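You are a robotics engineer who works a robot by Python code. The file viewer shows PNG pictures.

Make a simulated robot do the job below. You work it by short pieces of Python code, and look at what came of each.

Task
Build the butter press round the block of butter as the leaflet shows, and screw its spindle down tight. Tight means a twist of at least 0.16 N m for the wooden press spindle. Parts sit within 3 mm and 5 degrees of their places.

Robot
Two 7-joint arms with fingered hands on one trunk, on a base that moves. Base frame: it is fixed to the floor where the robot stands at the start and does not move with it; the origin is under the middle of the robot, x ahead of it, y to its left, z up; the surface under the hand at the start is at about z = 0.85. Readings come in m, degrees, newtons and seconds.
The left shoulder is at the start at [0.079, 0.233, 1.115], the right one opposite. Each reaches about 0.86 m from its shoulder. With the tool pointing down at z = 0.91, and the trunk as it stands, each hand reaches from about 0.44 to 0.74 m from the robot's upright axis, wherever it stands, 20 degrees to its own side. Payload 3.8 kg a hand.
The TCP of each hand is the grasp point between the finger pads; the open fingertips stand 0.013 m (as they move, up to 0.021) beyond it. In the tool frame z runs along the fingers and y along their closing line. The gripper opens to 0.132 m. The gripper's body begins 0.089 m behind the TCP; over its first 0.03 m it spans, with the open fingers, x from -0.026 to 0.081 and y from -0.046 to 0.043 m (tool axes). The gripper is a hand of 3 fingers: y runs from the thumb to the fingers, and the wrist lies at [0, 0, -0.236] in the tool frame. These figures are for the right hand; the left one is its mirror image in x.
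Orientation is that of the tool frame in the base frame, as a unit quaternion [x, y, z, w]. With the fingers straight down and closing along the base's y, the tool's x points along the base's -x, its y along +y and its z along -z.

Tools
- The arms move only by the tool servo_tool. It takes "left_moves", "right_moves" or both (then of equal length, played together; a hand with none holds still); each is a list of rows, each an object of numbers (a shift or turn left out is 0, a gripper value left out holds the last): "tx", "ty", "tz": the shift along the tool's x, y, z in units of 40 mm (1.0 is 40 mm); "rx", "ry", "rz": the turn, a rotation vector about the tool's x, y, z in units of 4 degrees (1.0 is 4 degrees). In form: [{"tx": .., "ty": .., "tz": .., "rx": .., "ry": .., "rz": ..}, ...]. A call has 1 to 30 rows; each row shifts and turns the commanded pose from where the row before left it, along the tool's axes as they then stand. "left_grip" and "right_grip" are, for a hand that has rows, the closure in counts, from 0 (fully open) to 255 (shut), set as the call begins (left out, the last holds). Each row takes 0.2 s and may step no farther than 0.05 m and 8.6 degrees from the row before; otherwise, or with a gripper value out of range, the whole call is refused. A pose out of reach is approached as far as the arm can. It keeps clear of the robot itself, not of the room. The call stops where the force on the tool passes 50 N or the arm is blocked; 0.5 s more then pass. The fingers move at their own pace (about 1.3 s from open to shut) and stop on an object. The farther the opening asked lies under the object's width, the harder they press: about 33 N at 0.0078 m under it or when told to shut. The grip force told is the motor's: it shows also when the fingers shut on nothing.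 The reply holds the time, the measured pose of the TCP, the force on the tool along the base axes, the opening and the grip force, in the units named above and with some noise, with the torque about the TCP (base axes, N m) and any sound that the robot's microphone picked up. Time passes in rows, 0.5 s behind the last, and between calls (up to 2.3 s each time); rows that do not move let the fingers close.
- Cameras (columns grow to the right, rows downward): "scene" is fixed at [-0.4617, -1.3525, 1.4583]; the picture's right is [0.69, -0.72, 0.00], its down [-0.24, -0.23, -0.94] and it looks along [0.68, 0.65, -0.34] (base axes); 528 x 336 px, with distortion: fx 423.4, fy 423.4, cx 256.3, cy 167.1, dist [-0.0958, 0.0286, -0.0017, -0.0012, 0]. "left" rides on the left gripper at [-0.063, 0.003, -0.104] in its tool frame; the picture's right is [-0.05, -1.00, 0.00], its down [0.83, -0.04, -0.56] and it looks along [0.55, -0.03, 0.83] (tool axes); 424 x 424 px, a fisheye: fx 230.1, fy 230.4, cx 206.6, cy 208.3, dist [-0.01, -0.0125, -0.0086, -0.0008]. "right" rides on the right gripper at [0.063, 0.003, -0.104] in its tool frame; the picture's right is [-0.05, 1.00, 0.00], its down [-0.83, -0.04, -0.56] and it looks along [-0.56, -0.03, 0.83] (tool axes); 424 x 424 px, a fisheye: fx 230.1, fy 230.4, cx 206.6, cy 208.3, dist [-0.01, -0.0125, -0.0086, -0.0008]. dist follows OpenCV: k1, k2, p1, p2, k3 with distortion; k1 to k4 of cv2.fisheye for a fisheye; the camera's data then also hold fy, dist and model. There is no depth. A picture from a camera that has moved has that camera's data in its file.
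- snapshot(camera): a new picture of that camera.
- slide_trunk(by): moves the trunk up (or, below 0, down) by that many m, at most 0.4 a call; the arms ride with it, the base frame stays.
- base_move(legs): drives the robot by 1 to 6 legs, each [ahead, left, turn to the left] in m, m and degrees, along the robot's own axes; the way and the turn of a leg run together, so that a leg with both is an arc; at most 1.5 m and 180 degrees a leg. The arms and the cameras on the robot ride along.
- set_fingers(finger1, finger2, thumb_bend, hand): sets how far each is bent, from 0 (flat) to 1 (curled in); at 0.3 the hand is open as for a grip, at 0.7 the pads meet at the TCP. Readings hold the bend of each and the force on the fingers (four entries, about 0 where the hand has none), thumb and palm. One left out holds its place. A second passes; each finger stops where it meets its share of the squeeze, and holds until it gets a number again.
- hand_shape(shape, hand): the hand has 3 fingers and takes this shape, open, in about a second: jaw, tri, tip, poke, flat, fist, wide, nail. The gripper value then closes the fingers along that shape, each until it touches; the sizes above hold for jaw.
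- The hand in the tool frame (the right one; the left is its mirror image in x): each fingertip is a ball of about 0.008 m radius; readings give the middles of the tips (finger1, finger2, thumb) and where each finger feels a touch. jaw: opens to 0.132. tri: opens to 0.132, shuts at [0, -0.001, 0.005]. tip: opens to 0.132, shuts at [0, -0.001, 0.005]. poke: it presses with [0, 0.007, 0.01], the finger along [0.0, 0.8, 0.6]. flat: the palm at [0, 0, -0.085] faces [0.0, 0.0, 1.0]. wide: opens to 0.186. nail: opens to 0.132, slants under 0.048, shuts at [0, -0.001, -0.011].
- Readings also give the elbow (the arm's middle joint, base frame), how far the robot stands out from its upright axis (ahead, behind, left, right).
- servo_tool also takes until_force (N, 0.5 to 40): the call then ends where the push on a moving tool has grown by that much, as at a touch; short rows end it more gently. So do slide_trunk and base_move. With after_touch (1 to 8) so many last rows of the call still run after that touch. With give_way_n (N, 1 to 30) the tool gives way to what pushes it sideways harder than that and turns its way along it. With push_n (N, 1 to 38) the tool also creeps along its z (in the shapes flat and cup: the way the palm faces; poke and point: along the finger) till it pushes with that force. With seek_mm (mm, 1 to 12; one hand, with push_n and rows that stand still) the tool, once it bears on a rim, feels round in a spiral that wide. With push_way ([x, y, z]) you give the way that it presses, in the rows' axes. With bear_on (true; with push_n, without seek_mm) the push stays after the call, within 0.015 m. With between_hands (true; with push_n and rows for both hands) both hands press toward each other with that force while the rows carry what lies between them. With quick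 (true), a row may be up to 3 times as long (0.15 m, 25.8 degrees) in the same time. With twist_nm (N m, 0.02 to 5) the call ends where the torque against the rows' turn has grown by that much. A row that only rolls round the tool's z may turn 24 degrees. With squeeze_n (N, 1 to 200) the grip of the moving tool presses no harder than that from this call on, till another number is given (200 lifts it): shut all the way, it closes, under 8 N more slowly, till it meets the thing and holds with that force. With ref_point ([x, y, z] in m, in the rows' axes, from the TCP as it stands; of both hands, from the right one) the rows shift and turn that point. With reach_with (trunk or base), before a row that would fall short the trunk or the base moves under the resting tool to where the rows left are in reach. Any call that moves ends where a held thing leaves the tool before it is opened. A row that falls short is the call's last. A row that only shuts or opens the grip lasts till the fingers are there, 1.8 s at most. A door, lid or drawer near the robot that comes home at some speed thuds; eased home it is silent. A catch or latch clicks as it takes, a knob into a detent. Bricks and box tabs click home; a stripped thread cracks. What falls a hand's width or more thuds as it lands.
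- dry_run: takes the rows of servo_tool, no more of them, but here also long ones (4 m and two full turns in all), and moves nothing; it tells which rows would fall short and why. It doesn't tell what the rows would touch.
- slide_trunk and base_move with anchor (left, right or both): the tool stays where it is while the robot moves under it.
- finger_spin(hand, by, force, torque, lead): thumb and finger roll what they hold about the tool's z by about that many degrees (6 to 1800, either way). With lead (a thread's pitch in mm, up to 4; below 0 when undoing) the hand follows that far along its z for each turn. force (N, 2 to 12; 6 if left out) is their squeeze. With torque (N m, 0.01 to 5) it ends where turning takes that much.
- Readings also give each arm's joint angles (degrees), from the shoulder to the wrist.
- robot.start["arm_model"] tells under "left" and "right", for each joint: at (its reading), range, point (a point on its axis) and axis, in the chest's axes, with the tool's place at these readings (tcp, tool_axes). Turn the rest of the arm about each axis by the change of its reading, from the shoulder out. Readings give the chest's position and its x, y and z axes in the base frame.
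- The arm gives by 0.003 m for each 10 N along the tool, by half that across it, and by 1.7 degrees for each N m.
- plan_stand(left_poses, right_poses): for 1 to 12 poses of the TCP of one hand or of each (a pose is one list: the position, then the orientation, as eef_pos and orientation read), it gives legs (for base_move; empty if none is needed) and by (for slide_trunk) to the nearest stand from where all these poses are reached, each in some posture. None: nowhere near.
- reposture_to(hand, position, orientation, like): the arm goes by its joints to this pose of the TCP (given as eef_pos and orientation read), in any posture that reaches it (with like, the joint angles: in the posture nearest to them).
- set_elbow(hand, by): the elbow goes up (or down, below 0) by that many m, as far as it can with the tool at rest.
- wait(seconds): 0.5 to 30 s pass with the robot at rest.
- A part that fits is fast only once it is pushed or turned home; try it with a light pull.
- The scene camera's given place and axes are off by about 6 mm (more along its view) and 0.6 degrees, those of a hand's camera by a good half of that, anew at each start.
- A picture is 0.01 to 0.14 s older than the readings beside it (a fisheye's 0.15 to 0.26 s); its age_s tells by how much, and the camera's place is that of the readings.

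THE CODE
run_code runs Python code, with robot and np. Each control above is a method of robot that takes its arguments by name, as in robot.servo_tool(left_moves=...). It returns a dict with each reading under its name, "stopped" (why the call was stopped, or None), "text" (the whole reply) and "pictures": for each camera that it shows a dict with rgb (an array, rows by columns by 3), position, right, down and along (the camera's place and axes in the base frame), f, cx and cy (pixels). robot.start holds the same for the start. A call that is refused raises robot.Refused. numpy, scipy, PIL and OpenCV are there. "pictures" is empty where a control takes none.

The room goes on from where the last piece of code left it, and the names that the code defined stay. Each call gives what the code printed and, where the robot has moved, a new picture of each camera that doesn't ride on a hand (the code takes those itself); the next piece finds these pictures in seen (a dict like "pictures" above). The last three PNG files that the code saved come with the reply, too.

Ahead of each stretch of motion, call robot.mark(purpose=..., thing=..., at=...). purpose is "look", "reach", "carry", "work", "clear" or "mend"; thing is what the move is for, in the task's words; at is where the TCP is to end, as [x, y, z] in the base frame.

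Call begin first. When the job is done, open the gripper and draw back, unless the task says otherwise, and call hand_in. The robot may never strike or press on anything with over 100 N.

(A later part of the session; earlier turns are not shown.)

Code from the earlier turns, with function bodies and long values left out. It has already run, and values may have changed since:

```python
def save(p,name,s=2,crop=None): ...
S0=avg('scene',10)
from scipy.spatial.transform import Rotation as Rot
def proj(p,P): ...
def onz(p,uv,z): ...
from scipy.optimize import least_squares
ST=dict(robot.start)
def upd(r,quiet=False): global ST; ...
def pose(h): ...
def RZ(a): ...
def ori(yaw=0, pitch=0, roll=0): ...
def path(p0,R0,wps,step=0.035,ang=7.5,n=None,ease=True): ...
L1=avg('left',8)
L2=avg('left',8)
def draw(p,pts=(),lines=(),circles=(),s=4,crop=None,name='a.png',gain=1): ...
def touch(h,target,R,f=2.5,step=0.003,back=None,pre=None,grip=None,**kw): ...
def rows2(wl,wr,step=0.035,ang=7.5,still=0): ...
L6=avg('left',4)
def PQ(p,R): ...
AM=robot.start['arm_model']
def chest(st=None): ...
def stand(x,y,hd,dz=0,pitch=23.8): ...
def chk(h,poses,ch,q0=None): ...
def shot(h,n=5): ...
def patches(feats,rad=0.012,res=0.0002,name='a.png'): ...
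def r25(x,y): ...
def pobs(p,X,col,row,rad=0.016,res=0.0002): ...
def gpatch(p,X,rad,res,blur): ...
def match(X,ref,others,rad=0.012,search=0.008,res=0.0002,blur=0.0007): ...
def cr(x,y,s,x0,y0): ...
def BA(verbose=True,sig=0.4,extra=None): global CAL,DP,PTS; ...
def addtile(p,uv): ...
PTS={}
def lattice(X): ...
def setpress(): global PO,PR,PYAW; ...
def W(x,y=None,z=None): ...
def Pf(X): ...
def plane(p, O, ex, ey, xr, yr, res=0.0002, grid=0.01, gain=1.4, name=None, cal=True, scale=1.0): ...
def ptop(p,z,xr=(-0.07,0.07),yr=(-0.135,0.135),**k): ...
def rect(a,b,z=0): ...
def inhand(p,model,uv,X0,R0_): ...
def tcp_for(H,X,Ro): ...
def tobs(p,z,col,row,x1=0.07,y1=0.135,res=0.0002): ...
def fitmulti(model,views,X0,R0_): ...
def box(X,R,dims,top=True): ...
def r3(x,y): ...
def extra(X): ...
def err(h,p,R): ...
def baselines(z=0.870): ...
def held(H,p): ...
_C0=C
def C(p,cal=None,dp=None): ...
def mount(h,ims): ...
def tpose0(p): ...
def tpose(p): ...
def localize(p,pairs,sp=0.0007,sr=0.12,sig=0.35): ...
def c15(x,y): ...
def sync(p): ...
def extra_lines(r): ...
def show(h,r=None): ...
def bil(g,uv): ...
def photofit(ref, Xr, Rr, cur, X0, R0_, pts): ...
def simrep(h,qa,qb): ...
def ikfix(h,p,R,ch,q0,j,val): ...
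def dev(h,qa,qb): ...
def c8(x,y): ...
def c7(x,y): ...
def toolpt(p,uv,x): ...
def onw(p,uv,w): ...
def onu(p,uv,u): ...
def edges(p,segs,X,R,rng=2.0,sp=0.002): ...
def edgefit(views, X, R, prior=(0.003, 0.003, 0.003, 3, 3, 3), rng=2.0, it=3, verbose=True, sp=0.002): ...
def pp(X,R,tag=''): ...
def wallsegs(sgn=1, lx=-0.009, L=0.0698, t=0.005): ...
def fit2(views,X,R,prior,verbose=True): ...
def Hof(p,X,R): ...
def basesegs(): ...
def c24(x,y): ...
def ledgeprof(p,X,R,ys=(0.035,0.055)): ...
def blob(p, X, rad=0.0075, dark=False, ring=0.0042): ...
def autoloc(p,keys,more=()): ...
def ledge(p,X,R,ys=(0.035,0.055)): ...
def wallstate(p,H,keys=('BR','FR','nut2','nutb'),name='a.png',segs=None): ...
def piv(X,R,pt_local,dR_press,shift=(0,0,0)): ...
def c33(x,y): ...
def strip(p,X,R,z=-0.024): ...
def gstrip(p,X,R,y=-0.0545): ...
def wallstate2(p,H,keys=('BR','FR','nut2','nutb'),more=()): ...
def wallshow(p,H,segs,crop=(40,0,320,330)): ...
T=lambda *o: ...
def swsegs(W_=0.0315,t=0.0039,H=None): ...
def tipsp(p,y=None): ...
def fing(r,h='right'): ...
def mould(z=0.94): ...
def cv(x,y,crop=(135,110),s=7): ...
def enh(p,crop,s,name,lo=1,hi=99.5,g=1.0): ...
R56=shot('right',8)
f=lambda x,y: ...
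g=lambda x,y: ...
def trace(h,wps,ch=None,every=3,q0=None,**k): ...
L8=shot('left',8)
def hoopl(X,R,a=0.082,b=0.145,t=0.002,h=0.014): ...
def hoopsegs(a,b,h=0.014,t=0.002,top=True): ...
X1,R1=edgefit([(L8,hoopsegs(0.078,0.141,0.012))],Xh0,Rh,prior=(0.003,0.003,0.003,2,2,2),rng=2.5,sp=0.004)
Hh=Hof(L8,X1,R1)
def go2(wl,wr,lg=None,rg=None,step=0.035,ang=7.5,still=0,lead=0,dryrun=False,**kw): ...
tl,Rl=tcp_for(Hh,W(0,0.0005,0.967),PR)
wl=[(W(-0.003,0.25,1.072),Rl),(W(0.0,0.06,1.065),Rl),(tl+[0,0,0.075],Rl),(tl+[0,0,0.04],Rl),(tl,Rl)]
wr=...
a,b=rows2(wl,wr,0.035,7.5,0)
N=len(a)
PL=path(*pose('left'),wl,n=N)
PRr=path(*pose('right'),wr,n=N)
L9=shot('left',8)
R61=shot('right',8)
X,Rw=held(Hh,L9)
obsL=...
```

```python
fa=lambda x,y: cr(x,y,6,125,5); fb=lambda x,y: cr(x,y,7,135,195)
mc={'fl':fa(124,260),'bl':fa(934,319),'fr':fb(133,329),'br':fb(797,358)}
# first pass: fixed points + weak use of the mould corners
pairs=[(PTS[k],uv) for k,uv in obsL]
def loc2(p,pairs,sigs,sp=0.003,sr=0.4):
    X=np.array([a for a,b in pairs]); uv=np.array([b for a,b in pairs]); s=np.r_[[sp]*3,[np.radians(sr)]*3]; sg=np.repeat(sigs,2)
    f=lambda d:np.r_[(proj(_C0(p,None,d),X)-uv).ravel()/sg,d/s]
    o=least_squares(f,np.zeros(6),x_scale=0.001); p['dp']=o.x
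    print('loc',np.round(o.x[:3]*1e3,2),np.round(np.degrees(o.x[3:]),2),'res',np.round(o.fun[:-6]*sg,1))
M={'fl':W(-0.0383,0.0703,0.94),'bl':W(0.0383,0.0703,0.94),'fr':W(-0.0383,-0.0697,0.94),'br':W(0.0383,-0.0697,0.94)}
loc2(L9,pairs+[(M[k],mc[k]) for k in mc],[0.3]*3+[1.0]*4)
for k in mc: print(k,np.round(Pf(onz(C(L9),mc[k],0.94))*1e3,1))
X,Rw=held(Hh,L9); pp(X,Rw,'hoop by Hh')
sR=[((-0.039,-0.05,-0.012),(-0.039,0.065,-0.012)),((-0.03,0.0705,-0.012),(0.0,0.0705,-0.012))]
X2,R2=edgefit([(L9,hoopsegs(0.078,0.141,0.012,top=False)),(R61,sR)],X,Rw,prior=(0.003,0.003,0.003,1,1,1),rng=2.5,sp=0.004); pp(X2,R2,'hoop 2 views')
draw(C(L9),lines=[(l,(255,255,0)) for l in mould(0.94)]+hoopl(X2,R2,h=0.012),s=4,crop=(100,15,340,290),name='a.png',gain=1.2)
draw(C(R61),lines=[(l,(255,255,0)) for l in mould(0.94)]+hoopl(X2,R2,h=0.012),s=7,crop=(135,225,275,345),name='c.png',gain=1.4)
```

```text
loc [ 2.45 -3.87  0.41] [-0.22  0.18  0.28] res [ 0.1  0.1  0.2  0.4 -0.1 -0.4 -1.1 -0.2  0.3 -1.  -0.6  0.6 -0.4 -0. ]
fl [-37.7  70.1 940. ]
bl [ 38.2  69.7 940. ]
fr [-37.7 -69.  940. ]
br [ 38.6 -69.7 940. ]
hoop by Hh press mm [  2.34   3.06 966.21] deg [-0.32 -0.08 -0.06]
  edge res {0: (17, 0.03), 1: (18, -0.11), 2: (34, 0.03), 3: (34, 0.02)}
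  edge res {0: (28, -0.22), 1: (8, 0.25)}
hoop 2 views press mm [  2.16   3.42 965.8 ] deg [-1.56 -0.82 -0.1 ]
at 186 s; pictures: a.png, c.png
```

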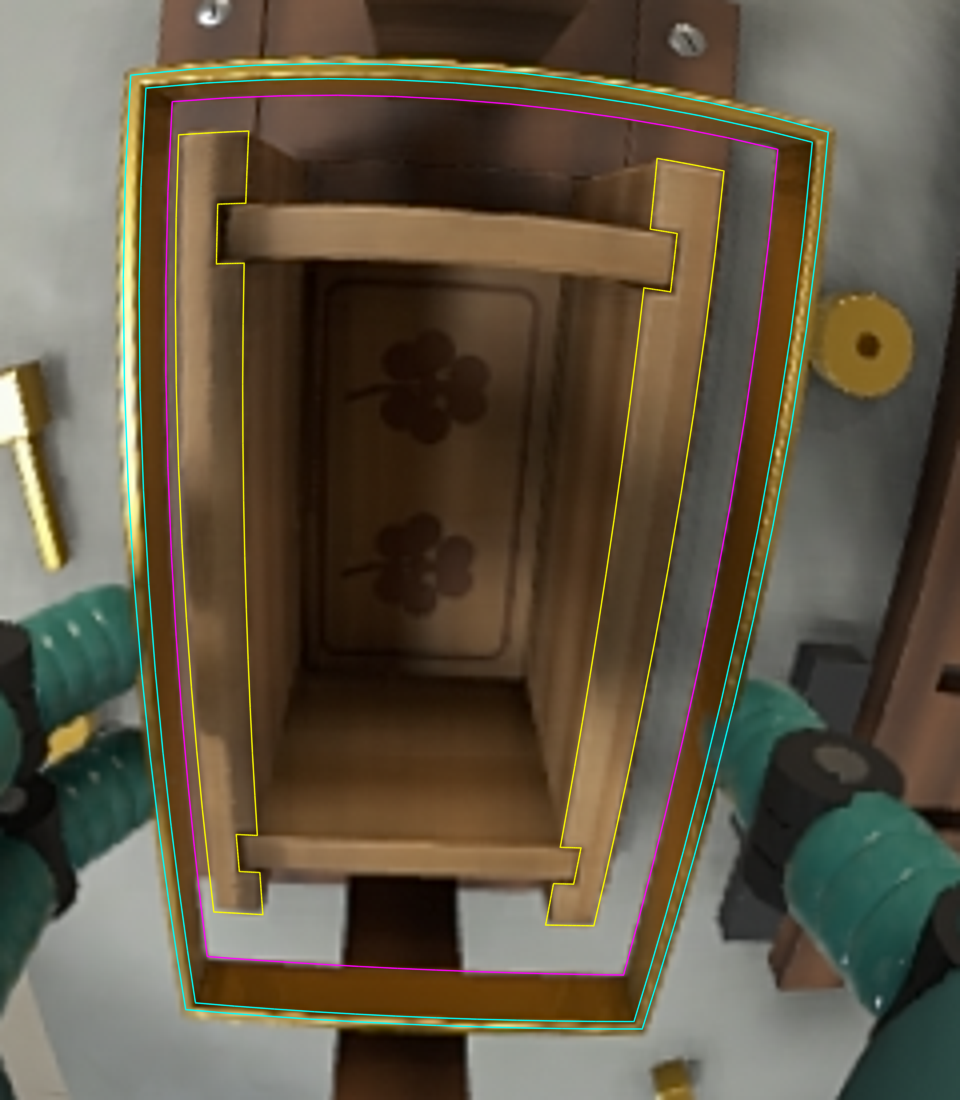

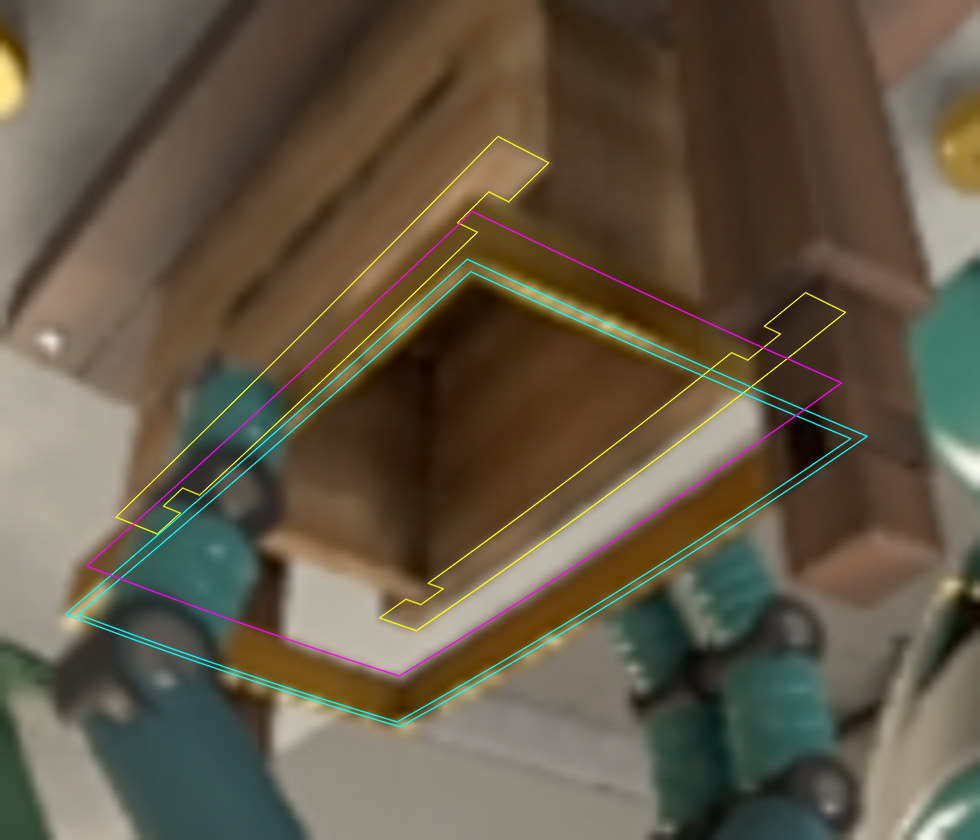

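```python
Hh=Hof(L9,X2,R2); sync(L9)
Rg=PR*Rot.from_euler('xyz',[-0.5,-0.3,0.08],degrees=True)
Xb=W(0.0003,0.0003,0.9465)
ta,Ra=tcp_for(Hh,Xb+Rg.apply([0,0,0.012]),Rg)
tgt=ta+np.array([0,0,0.9135-0.9465])
robot.mark(purpose='carry',thing='brass hoop',at=[float(v) for v in tgt])
r=touch('left',tgt,Ra,f=4,step=0.003,pre=[(ta,Ra)]); fing(r) if False else None
L10=shot('left',8); L10['name']='L10'; R62=shot('right',6); R62['name']='R62'; R62['dp']=R61['dp']
L10['dp']=L9['dp']
X,Rw=held(Hh,L10); pp(X,Rw,'hoop')
draw(C(L10),lines=[(l,(255,255,0)) for l in mould(0.94)],s=3.5,crop=(80,0,360,300),name='a.png',gain=1.2)
draw(C(R62),lines=[(l,(255,255,0)) for l in mould(0.94)],s=7,crop=(135,205,275,335),name='c.png',gain=1.4)
```

```text
left t 189.3 stop stopped in row 12 (left hand): the force on the tool changed by as much as was asked; the commanded pose now lies on the row's line, as far along as the tool got p [ 0.3973 -0.6032  0.9322] q [-0.6611  0.7502  0.004   0.011 ] F [-0.3, 0.4, 1.7] M [0.03, 0.08, 0.01] open 0.0752 gf 18.1 J [136.9, 15.3, -91.8, 77.1, -65.7, 78.3, 79.0]
  !! ["stopped in row 12 (left hand): the force on the tool changed by as much as was asked; the commanded pose now lies on the row's line, as far along as the tool got"]
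hoop press mm [  1.23  -0.68 928.79] deg [-0.37 -0.64 -0.07]
at 189 s; pictures: scene, a.png, c.png
```

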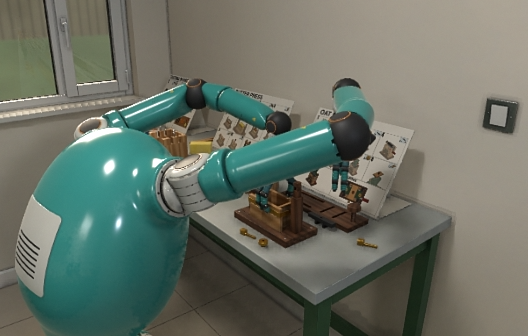

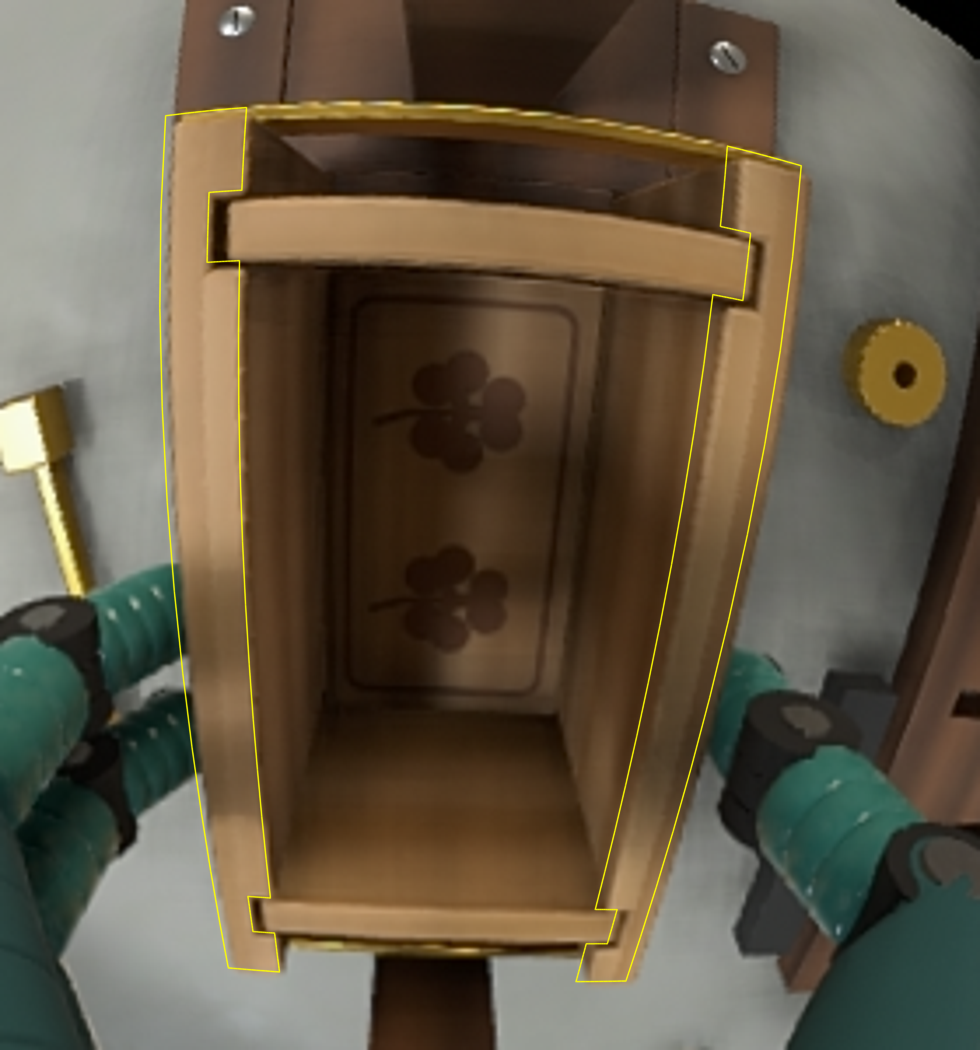

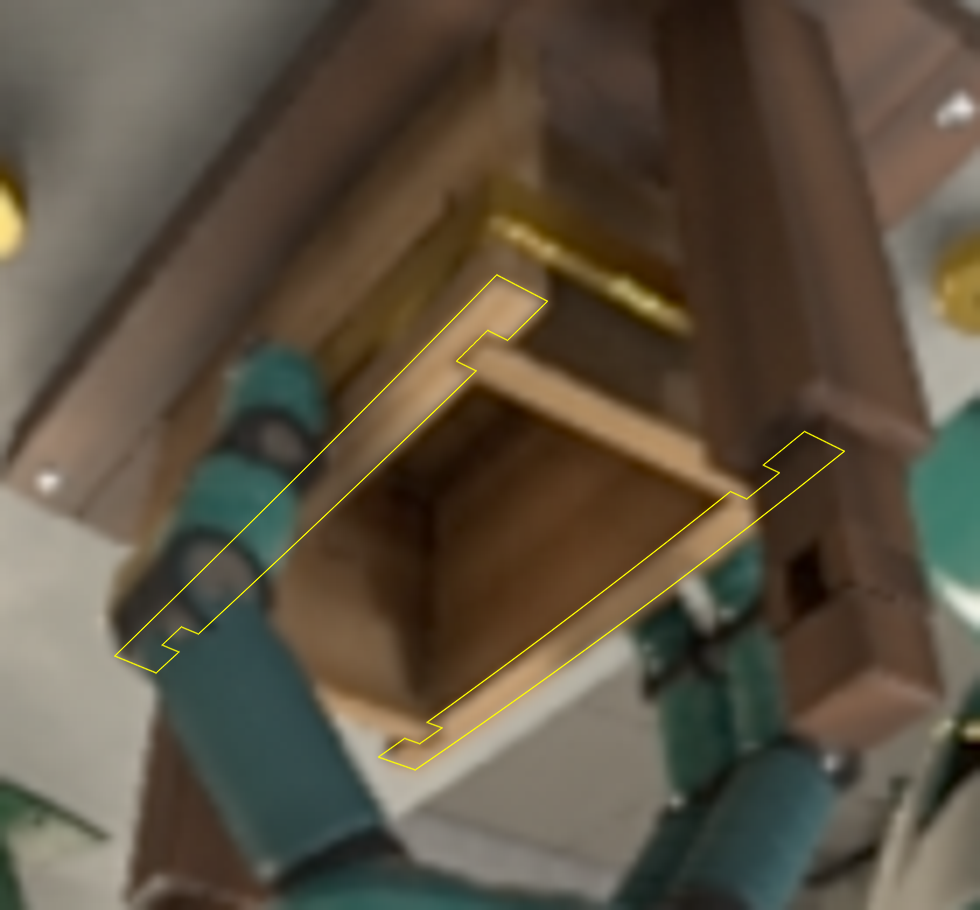

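```python
print({k:v for k,v in ST.items() if 'base' in k or 'robot' in k or 'trunk' in k})
bx,by,bh=-0.0155,-0.439,-0.3
def rring(rad,z,a0=-70,a1=70): 
    a=np.radians(np.linspace(a0,a1,15)+bh); return np.stack([bx+rad*np.cos(a),by+rad*np.sin(a),np.full_like(a,z)],1)
L=[(rring(0.17,0.85),(255,255,0)),(rring(0.22,0.85),(255,0,0)),(W(np.array([[-0.128,-0.3,0.85],[-0.128,0.6,0.85]])),(0,0,255))]
draw(C(L8),lines=L,s=2,name='a.png',gain=1.3); draw(C(R61),lines=L,s=2,name='b.png',gain=1.3); draw(C(R56),lines=L,s=2,name='c.png',gain=1.3)
```

```text
{'trunk travel left (down, up)': [-0.4, 0.081], 'robot x, y, heading': [-0.0154, -0.439, -0.3]}
at 189 s; pictures: a.png, b.png, c.png
```

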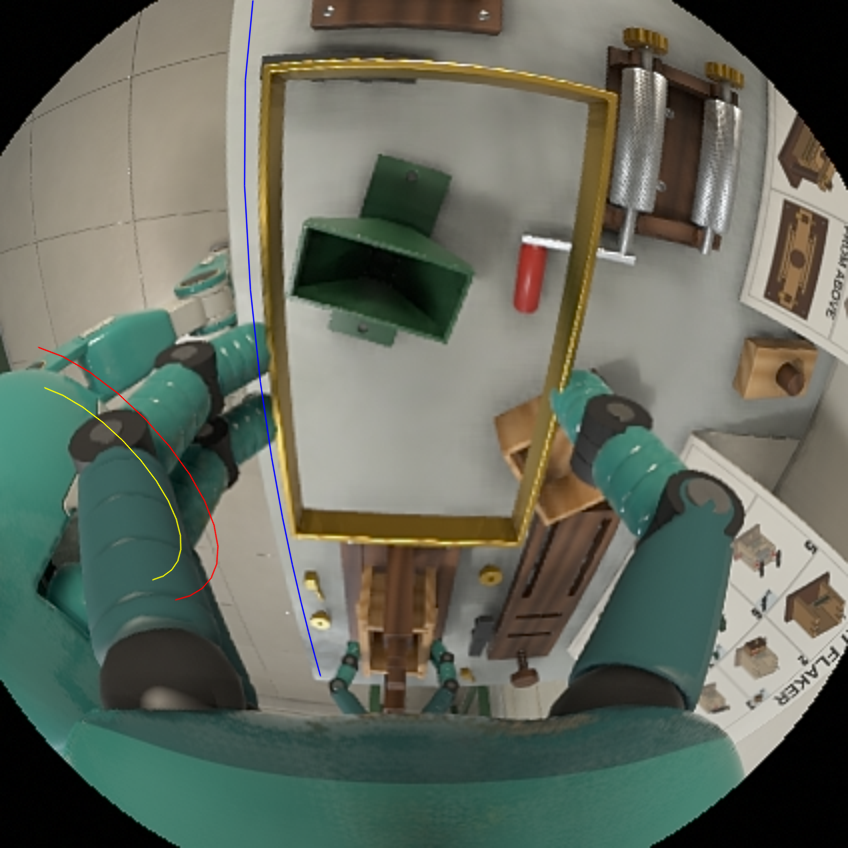

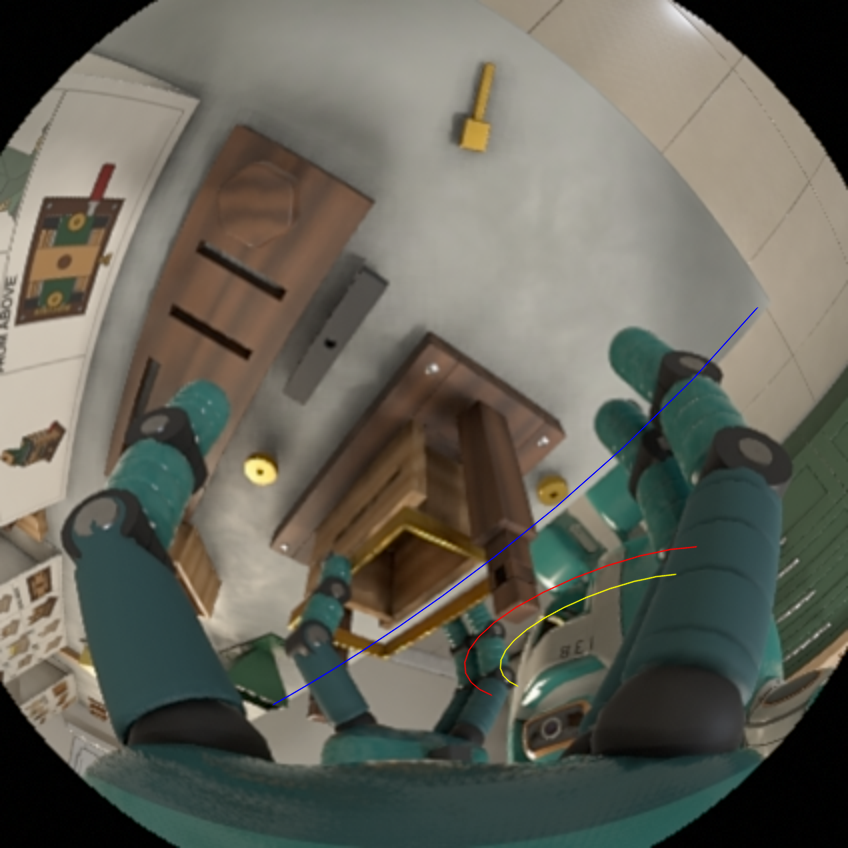

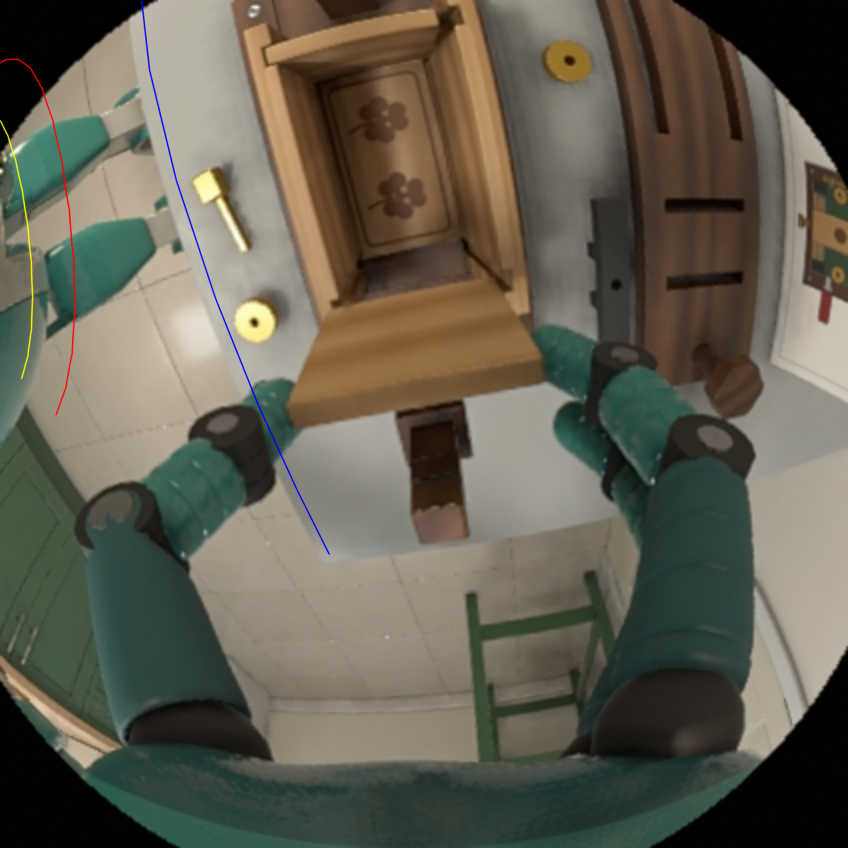

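```python
for p,pts,s in[(L8,[(238,5),(228,150),(231,280),(285,575),(308,660)],2),(R56,[(132,40),(145,130),(170,230),(210,340),(320,558)],2),(R61,[(765,300),(530,555)],2)]:
    print(p['name'],[np.round(Pf(onz(C(p),cr(x,y,s,0,0),0.85))[:2],3).tolist() for x,y in pts])
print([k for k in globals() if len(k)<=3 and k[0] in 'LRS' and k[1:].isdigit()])
save(L8,'a.png',s=12,crop=(355,155,424,215))
Xf=np.array([0.81,-0.315,0.89])
for n in ['L1','L2','L3','L4','L5','L6','L7','L8','R61']:
    if n in globals():
        p=globals()[n]
        print(n,np.round(p['position'],2),np.round(proj(C(p),Xf)),np.round(proj(C(p),np.array([0.69,0.11,0.8975]))),np.round(proj(C(p),np.array([0.842,0.22,0.868]))))
```

```text
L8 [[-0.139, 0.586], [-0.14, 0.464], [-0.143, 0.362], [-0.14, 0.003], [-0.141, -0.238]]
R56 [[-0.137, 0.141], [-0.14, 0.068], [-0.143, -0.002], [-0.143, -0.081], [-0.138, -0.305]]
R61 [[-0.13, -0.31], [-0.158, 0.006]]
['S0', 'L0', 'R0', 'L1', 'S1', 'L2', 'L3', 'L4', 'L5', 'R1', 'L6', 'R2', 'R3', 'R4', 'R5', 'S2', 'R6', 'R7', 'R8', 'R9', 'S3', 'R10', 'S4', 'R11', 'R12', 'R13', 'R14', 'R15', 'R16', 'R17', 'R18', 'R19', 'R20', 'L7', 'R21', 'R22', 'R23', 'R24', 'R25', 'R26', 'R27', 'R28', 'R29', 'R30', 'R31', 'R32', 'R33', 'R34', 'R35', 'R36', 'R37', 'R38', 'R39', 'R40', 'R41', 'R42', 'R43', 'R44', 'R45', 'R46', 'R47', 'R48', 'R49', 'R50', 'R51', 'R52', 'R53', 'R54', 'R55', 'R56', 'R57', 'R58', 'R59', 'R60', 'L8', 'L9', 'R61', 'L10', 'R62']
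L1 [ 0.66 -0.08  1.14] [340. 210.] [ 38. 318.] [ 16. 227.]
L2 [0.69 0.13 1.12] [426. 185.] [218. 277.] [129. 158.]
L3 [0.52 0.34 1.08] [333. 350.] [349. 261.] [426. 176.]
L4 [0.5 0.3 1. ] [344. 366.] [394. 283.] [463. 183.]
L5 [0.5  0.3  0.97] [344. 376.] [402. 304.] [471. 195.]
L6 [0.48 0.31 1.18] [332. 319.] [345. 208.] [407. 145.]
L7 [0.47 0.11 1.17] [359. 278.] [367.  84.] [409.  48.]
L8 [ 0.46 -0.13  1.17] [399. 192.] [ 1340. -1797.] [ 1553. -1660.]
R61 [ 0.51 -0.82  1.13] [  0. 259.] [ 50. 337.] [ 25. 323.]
at 189 s; pictures: a.png
```

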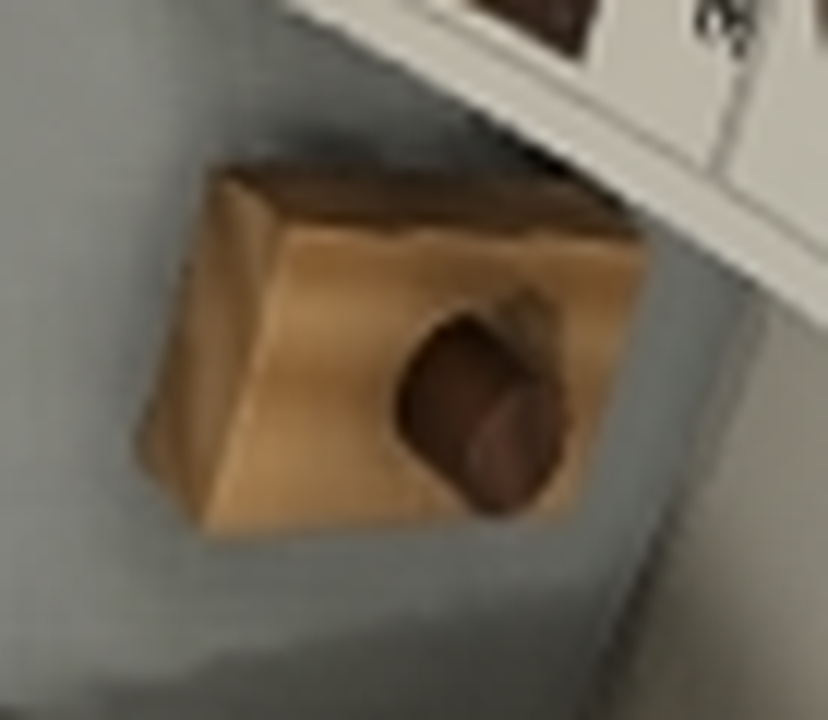

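```python
L8['dp']=L9['dp']; c=C(L8); f=lambda x,y: cr(x,y,12,355,155)
print('bottom',[np.round(Pf(onz(c,f(*u),0.85)),3).tolist() for u in[(215,165),(135,450)]])
for z in (0.868,0.872,0.876,0.88):
    P=np.array([Pf(onz(c,f(*u),z)) for u in[(283,228),(203,535),(575,520),(650,243)]]); print(z,np.round(P[:,:2],3).tolist(),np.round([np.linalg.norm(P[i]-P[(i+1)%4]) for i in range(4)],3),np.round(P.mean(0),3))
for z in (0.895,0.90,0.905,0.91): print(z,np.round(Pf(onz(c,f(515,445),z)),3))
print('butter',Pf(np.array([0.69,0.11,0.8975])),'yoke',Pf(np.array([0.842,0.22,0.868])),Pf(np.array([0.747,0.232,0.868])))
save(L2,'a.png',s=2.5); save(L1,'b.png',s=2.5)
```

```text
bottom [[0.311, 0.353, 0.85], [0.316, 0.302, 0.85]]
0.868 [[0.313, 0.352], [0.321, 0.297], [0.422, 0.309], [0.412, 0.363]] [0.055 0.101 0.055 0.1  ] [0.367 0.33  0.868]
0.872 [[0.309, 0.353], [0.317, 0.3], [0.416, 0.311], [0.407, 0.364]] [0.054 0.1   0.055 0.098] [0.362 0.332 0.872]
0.876 [[0.305, 0.355], [0.313, 0.302], [0.411, 0.313], [0.401, 0.366]] [0.053 0.099 0.054 0.097] [0.357 0.334 0.876]
0.88 [[0.301, 0.356], [0.308, 0.304], [0.405, 0.315], [0.396, 0.367]] [0.053 0.097 0.053 0.096] [0.353 0.335 0.88 ]
0.895 [0.359 0.334 0.895]
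0.9 [0.352 0.336 0.9  ]
0.905 [0.346 0.339 0.905]
0.91 [0.34  0.341 0.91 ]
butter [0.1887 0.7336 0.8975] yoke [0.324  0.8635 0.868 ] [0.2283 0.8623 0.868 ]
at 189 s; pictures: a.png, b.png
```

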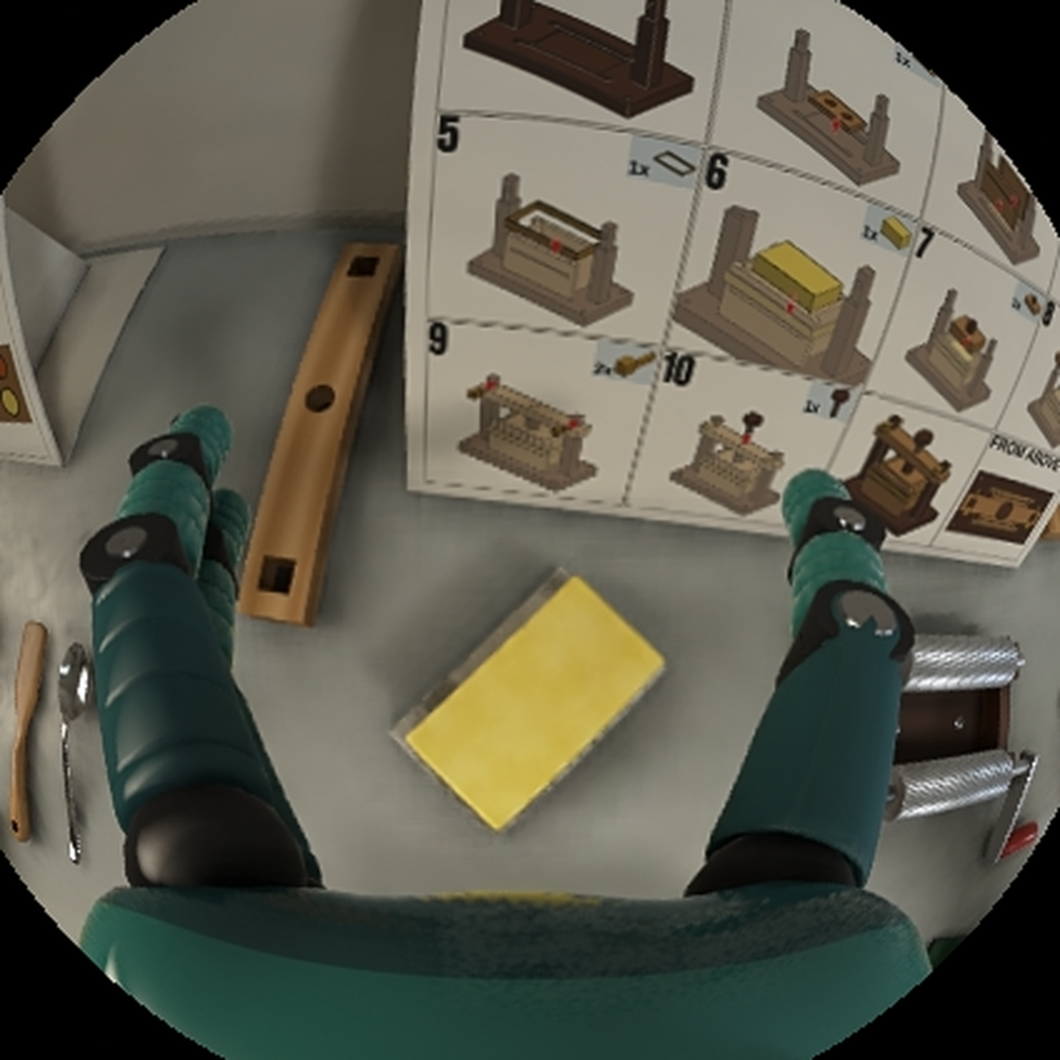

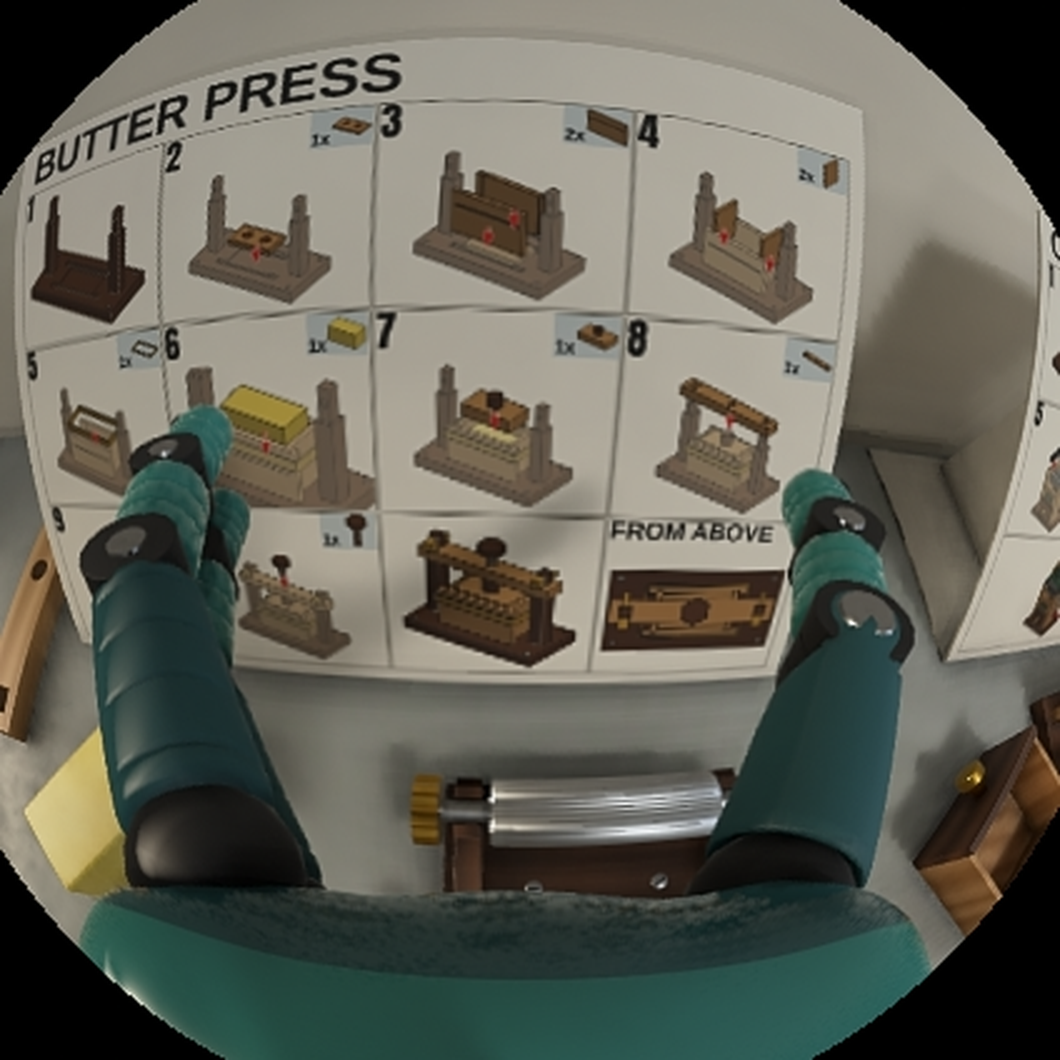

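```python
def pstand(w,u,hd,dz=0,pitch=23.6):
    P=W(w,u,0); return stand(P[0],P[1],hd+PYAW,dz,pitch)
print(chest()[0], pstand(*Pf(np.array([bx,by,0]))[:2],-0.3-PYAW)[0], AM['right']['range'])
def Pq(p,R): return np.r_[p,R.as_quat()]
qL=np.array([135,60,-88,90,-64,90,40.]); qR=np.array([135,60,-88,90,-64,90,40.])
for u in (0.84,0.88,0.92):
    ch=pstand(-0.36,u,0); print('F u',u)
    chk('right',[Pq(W(0.27,0.863,0.868),PR*ori(0)),Pq(W(0.27,0.863,0.95),PR*ori(0))],ch,qR)
    chk('left',[Pq(W(0.189,0.734,0.895),ori(137)),Pq(W(0.189,0.734,0.98),ori(137))],ch,qL)
for u,hd in((0.30,-22),(0.25,-18),(0.2,-10)):
    ch=pstand(-0.36,u,hd); print('S',u,hd)
    chk('left',[Pq(W(0.365,0.331,0.888),PR*ori(186.7)),Pq(W(0.365,0.331,0.888),PR*ori(96.7)),Pq(W(0.365,0.331,0.888),PR*ori(-83.3)),Pq(W(0,0,0.955),PR*ori(90)),Pq(W(0,0,0.955),PR*ori(0))],ch,qL)
    chk('right',[Pq(W(0,-0.05,0.995),PR*ori(90)),Pq(W(0,-0.05,1.06),PR*ori(90))],ch,qR)
```

```text
[ 0.0149 -0.4427  1.1001] [ 0.0185 -0.4392  1.1015] [[-66.0, 170.0], [-23.0, 147.0], [-147.0, 147.0], [2.0, 144.0], [-164.0, 164.0], [-115.0, 115.0], [-172.0, 172.0]]
F u 0.84
right [0.788 0.227 0.868] [ 122.   17. -101.   37.  -64.   80.  132.] err 0.0000 0.0 margin 35 elbow [0.53 0.08 1.14]
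right [0.788 0.227 0.95 ] [ 129.   18. -101.   33.  -60.   88.  130.] err 0.0000 0.0 margin 27 elbow [0.52 0.09 1.18]
left [0.69  0.11  0.895] [128.  16. -97.  54. -65.  79. 116.] err 0.0000 0.0 margin 36 elbow [0.56 0.38 1.18]
left [0.69 0.11 0.98] [137.  16. -99.  50. -57.  85. 112.] err 0.0000 0.0 margin 30 elbow [0.54 0.37 1.22]
F u 0.88
right [0.788 0.227 0.868] [ 122.   26. -100.   48.  -66.   78.  134.] err 0.0000 0.0 margin 37 elbow [0.54 0.08 1.15]
right [0.788 0.227 0.95 ] [ 130.   26. -102.   45.  -60.   85.  132.] err 0.0000 0.0 margin 30 elbow [0.53 0.08 1.2 ]
left [0.69  0.11  0.895] [129.   6. -99.  40. -62.  82. 112.] err 0.0000 0.0 margin 29 elbow [0.54 0.37 1.16]
left [0.69 0.11 0.98] [136.   6. -98.  33. -57.  90. 108.] err 0.0000 0.0 margin 25 elbow [0.53 0.36 1.2 ]
F u 0.92
right [0.788 0.227 0.868] [ 121.   32. -100.   55.  -67.   77.  134.] err 0.0000 0.0 margin 38 elbow [0.54 0.08 1.16]
right [0.788 0.227 0.95 ] [ 129.   34. -102.   53.  -61.   84.  132.] err 0.0000 0.0 margin 31 elbow [0.53 0.08 1.21]
left [0.69  0.11  0.895] [ 128.  -10. -101.   11.  -59.   88.  102.] err 0.0027 0.9 margin 9 elbow [0.49 0.34 1.12]
left [0.69 0.11 0.98] [ 136.   -8. -103.   11.  -52.   93.  101.] err 0.0060 2.0 margin 9 elbow [0.49 0.35 1.17]
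S 0.3 -22
left [ 0.809 -0.313  0.888] [ 117.   55. -101.   52.  -67.   80.  137.] err 0.0000 0.0 margin 35 elbow [ 0.59 -0.11  1.16]
left [ 0.809 -0.313  0.888] [115.  55. -96.  52. -71.  82.  47.] err 0.0000 0.0 margin 33 elbow [ 0.59 -0.11  1.16]
left [ 0.809 -0.313  0.888] [ 113.   55.  -91.   52.  -74.   84. -132.] err 0.0000 0.0 margin 31 elbow [ 0.59 -0.11  1.15]
left [ 0.402 -0.591  0.955] [135.  19. -90.  74. -66.  81. 103.] err 0.0000 0.0 margin 34 elbow [ 0.48 -0.3   1.22]
left [ 0.402 -0.591  0.955] [134.  19. -88.  74. -67.  83.  13.] err 0.0000 0.0 margin 32 elbow [ 0.48 -0.3   1.22]
right [ 0.395 -0.64   0.995] [131.  74. -92. 110. -68.  86.  39.] err 0.0000 0.0 margin 29 elbow [ 0.13 -0.77  1.24]
right [ 0.395 -0.64   1.06 ] [139.  74. -92. 104. -62.  93.  37.] err 0.0000 0.0 margin 22 elbow [ 0.12 -0.76  1.27]
S 0.25 -18
left [ 0.809 -0.313  0.888] [ 116.   54. -100.   49.  -68.   81.  132.] err 0.0000 0.0 margin 34 elbow [ 0.57 -0.13  1.16]
left [ 0.809 -0.313  0.888] [115.  54. -96.  49. -71.  82.  42.] err 0.0000 0.0 margin 33 elbow [ 0.58 -0.13  1.15]
left [ 0.809 -0.313  0.888] [ 112.   54.  -91.   49.  -75.   84. -137.] err 0.0000 0.0 margin 31 elbow [ 0.58 -0.13  1.15]
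left [ 0.402 -0.591  0.955] [135.  23. -88.  84. -67.  80. 105.] err 0.0000 0.0 margin 35 elbow [ 0.49 -0.31  1.23]
left [ 0.402 -0.591  0.955] [134.  23. -86.  84. -69.  82.  15.] err 0.0000 0.0 margin 33 elbow [ 0.49 -0.31  1.22]
right [ 0.395 -0.64   0.995] [132.  75. -90. 116. -67.  85.  49.] err 0.0000 0.0 margin 28 elbow [ 0.15 -0.82  1.24]
right [ 0.395 -0.64   1.06 ] [139.  74. -89. 111. -61.  92.  47.] err 0.0000 0.0 margin 23 elbow [ 0.15 -0.81  1.27]
S 0.2 -10
left [ 0.809 -0.313  0.888] [115.  42. -98.  33. -68.  85. 121.] err 0.0000 0.0 margin 30 elbow [ 0.54 -0.18  1.14]
left [ 0.809 -0.313  0.888] [115.  42. -96.  33. -69.  85.  31.] err 0.0000 0.0 margin 30 elbow [ 0.54 -0.18  1.14]
left [ 0.809 -0.313  0.888] [ 113.   42.  -89.   33.  -75.   87. -149.] err 0.0000 0.0 margin 23 elbow [ 0.54 -0.18  1.13]
left [ 0.402 -0.591  0.955] [136.  22. -86.  88. -68.  80. 102.] err 0.0000 0.0 margin 34 elbow [ 0.48 -0.3   1.23]
left [ 0.402 -0.591  0.955] [134.  22. -85.  88. -69.  81.  13.] err 0.0000 0.0 margin 34 elbow [ 0.48 -0.3   1.23]
right [ 0.395 -0.64   0.995] [132.  79. -88. 124. -66.  86.  61.] err 0.0000 0.0 margin 20 elbow [ 0.2  -0.86  1.24]
right [ 0.395 -0.64   1.06 ] [139.  79. -86. 118. -59.  93.  59.] err 0.0000 0.0 margin 22 elbow [ 0.19 -0.85  1.27]
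at 189 s; pictures: none, as the robot has not moved
```

```python
sc=robot.snapshot(camera='scene')['pictures']['scene']; sc['h']='scene'
L=[(W(np.array([[-0.141,-0.3,0.85],[-0.141,1.4,0.85]])),(255,0,0)),(W(np.array([[-0.141,-0.3,0.0],[-0.141,1.4,0.0]])),(255,0,0))]
for u in (0.0,0.5,1.0,1.4): L.append((W(np.array([[-0.141,u,0.85],[-0.141,u,0.0]])),(0,0,255)))
draw(C(sc),lines=L,s=2,name='a.png',gain=1.6)
S0['h']='scene'; draw(C(S0),lines=L,s=2,name='b.png',gain=1.6)
save(L6,'c.png',s=2)
```

```text
at 189 s; pictures: a.png, b.png, c.png
```

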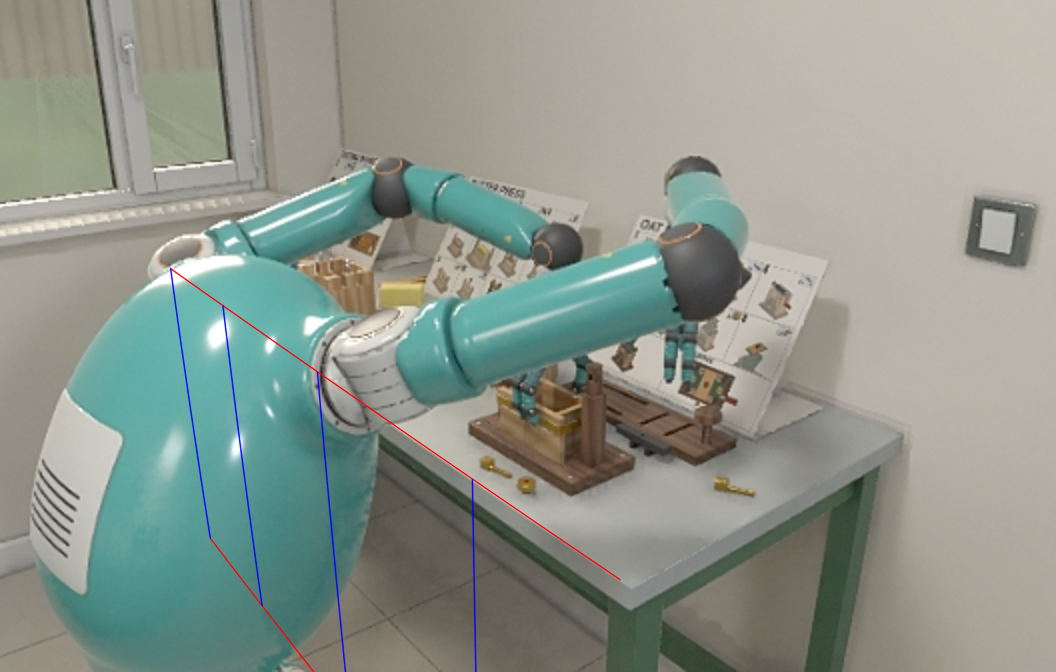

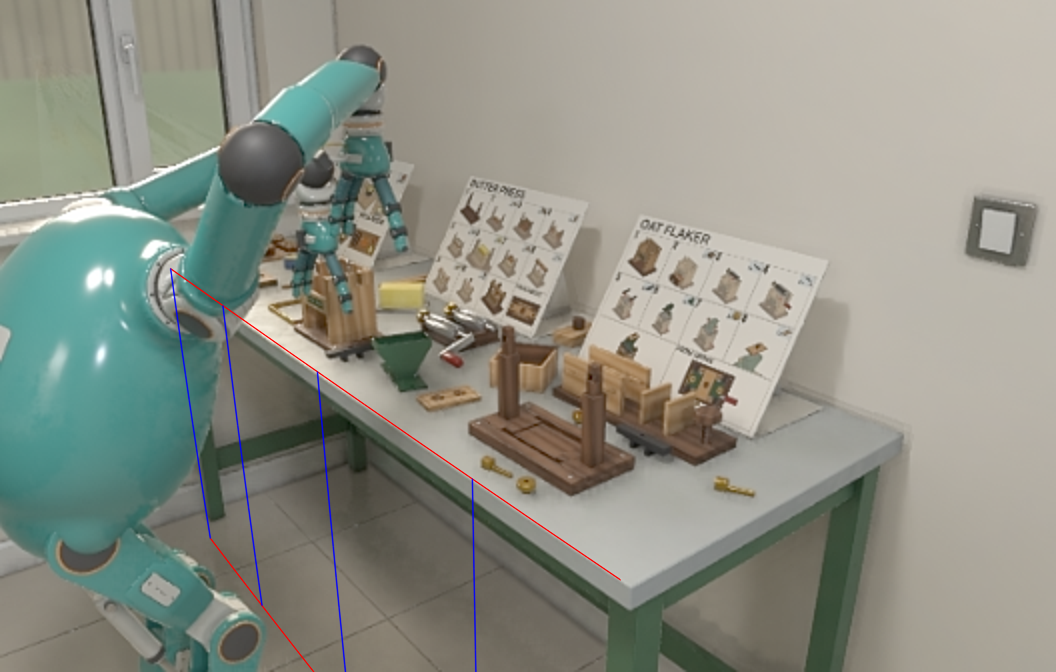

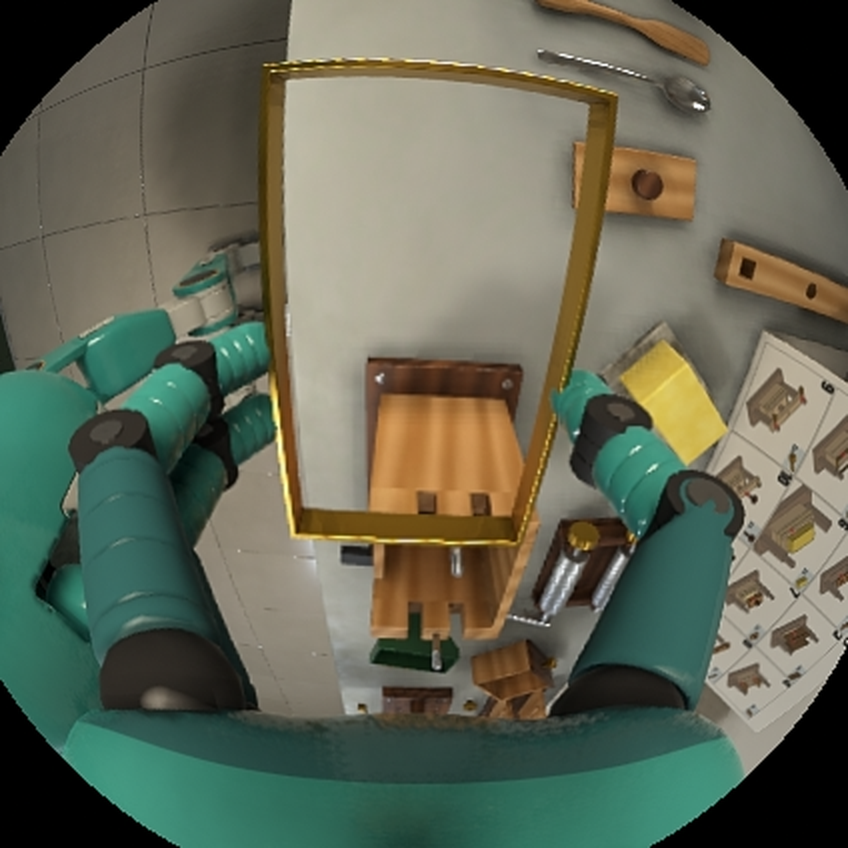

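```python
def rob():
    x,y,h=ST['robot x, y, heading']; return np.array([x,y,0.]),RZ(h),h
def rel(x,y,z):
    o,R,h=rob(); return o+R.apply([x,y,z])
pl,Rl=pose('left'); pr,Rr=pose('right'); hd=rob()[2]
wl=[(pl+[0,0,0.05],Rl),(pl+[0,0,0.12],Rl),(rel(0.43,-0.06,1.085),ori(hd+95)),(rel(0.46,0.2,1.09),ori(hd+145))]
wr=[(pr+[0,0,0.035],ori(hd+95)),(rel(0.51,-0.29,1.085),ori(hd+60)),(rel(0.54,-0.14,1.085),ori(hd+5))]
a,b=rows2(wl,wr,0.035,7.5,0); N=len(a)
PL=path(pl,Rl,wl,n=N); PRr=path(pr,Rr,wr,n=N)
for i in range(0,N,2): print(i,np.round(Pf(PL[i][0]),3),np.round(Pf(PRr[i][0]),3))
trace('right',wr,every=8); trace('left',wl,every=8)
robot.mark(purpose='clear',thing='brass hoop',at=[float(v) for v in wl[-1][0]])
r=go2(wl,wr,lg=60,rg=120,lead=2)
R63=shot('right',6); R63['name']='R63'
save(R63,'a.png',s=2.5); 
sc=robot.snapshot(camera='scene')['pictures']['scene']; save(sc,'b.png',s=8,crop=(220,160,340,260))
```

```text
0 [-0.003 -0.013  0.948] [ 0.102 -0.159  1.035]
2 [-0.003 -0.013  1.009] [ 0.102 -0.159  1.056]
4 [-0.002 -0.001  1.065] [ 0.102 -0.157  1.07 ]
6 [-0.001  0.059  1.082] [ 0.106 -0.145  1.081]
8 [-0.     0.12   1.086] [ 0.11  -0.126  1.085]
10 [-0.     0.182  1.088] [ 0.113 -0.1    1.085]
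12 [-0.001  0.244  1.089] [ 0.116 -0.062  1.085]
14 [-0.003  0.306  1.09 ] [ 0.118 -0.015  1.085]
16 [-0.005  0.352  1.09 ] [0.12  0.025 1.085]
0 [ 0.481 -0.762  1.035] [135.  86. -96.  96. -67.  94.  11.] err 0.0000 0.0 margin 21 elbow [ 0.23 -0.92  1.24]
8 [ 0.493 -0.731  1.085] [142.  79. -99.  89. -63.  98.  69.] err 0.0000 0.0 margin 17 elbow [ 0.25 -0.89  1.27]
16 [ 0.524 -0.582  1.085] [ 144.   57. -100.   79.  -58.   93.  134.] err 0.0000 0.0 margin 22 elbow [ 0.31 -0.79  1.29]
0 [ 0.397 -0.603  0.949] [136.  16. -88.  76. -67.  82.  79.] err 0.0000 0.0 margin 33 elbow [ 0.35 -0.31  1.22]
8 [ 0.421 -0.454  1.087] [144.  44. -86.  90. -57.  92.  90.] err 0.0000 0.0 margin 23 elbow [ 0.33 -0.17  1.3 ]
15 [ 0.446 -0.241  1.09 ] [143.  75. -93. 101. -59.  96. 111.] err 0.0000 0.0 margin 19 elbow [ 0.26 -0.01  1.28]
left t 194.7 stop None p [ 0.4458 -0.2406  1.0906] q [ 0.9537 -0.3009 -0.001   0.002 ] F [0.4, 0.9, 0.3] M [0.0, -0.01, 0.01] open 0.0985 gf 0.1 J [145.4, 75.3, -95.7, 101.3, -58.4, 95.1, 109.8]
right t 194.7 stop None p [ 0.5214 -0.5838  1.0849] q [-0.043   0.9991  0.001  -0.001 ] F [0.5, 0.8, -0.4] M [0.0, -0.03, 0.0] open 0.0703 gf 0.0 J [143.0, 57.4, -98.3, 80.1, -58.5, 93.3, 134.5]
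at 195 s; pictures: scene, a.png, b.png
```

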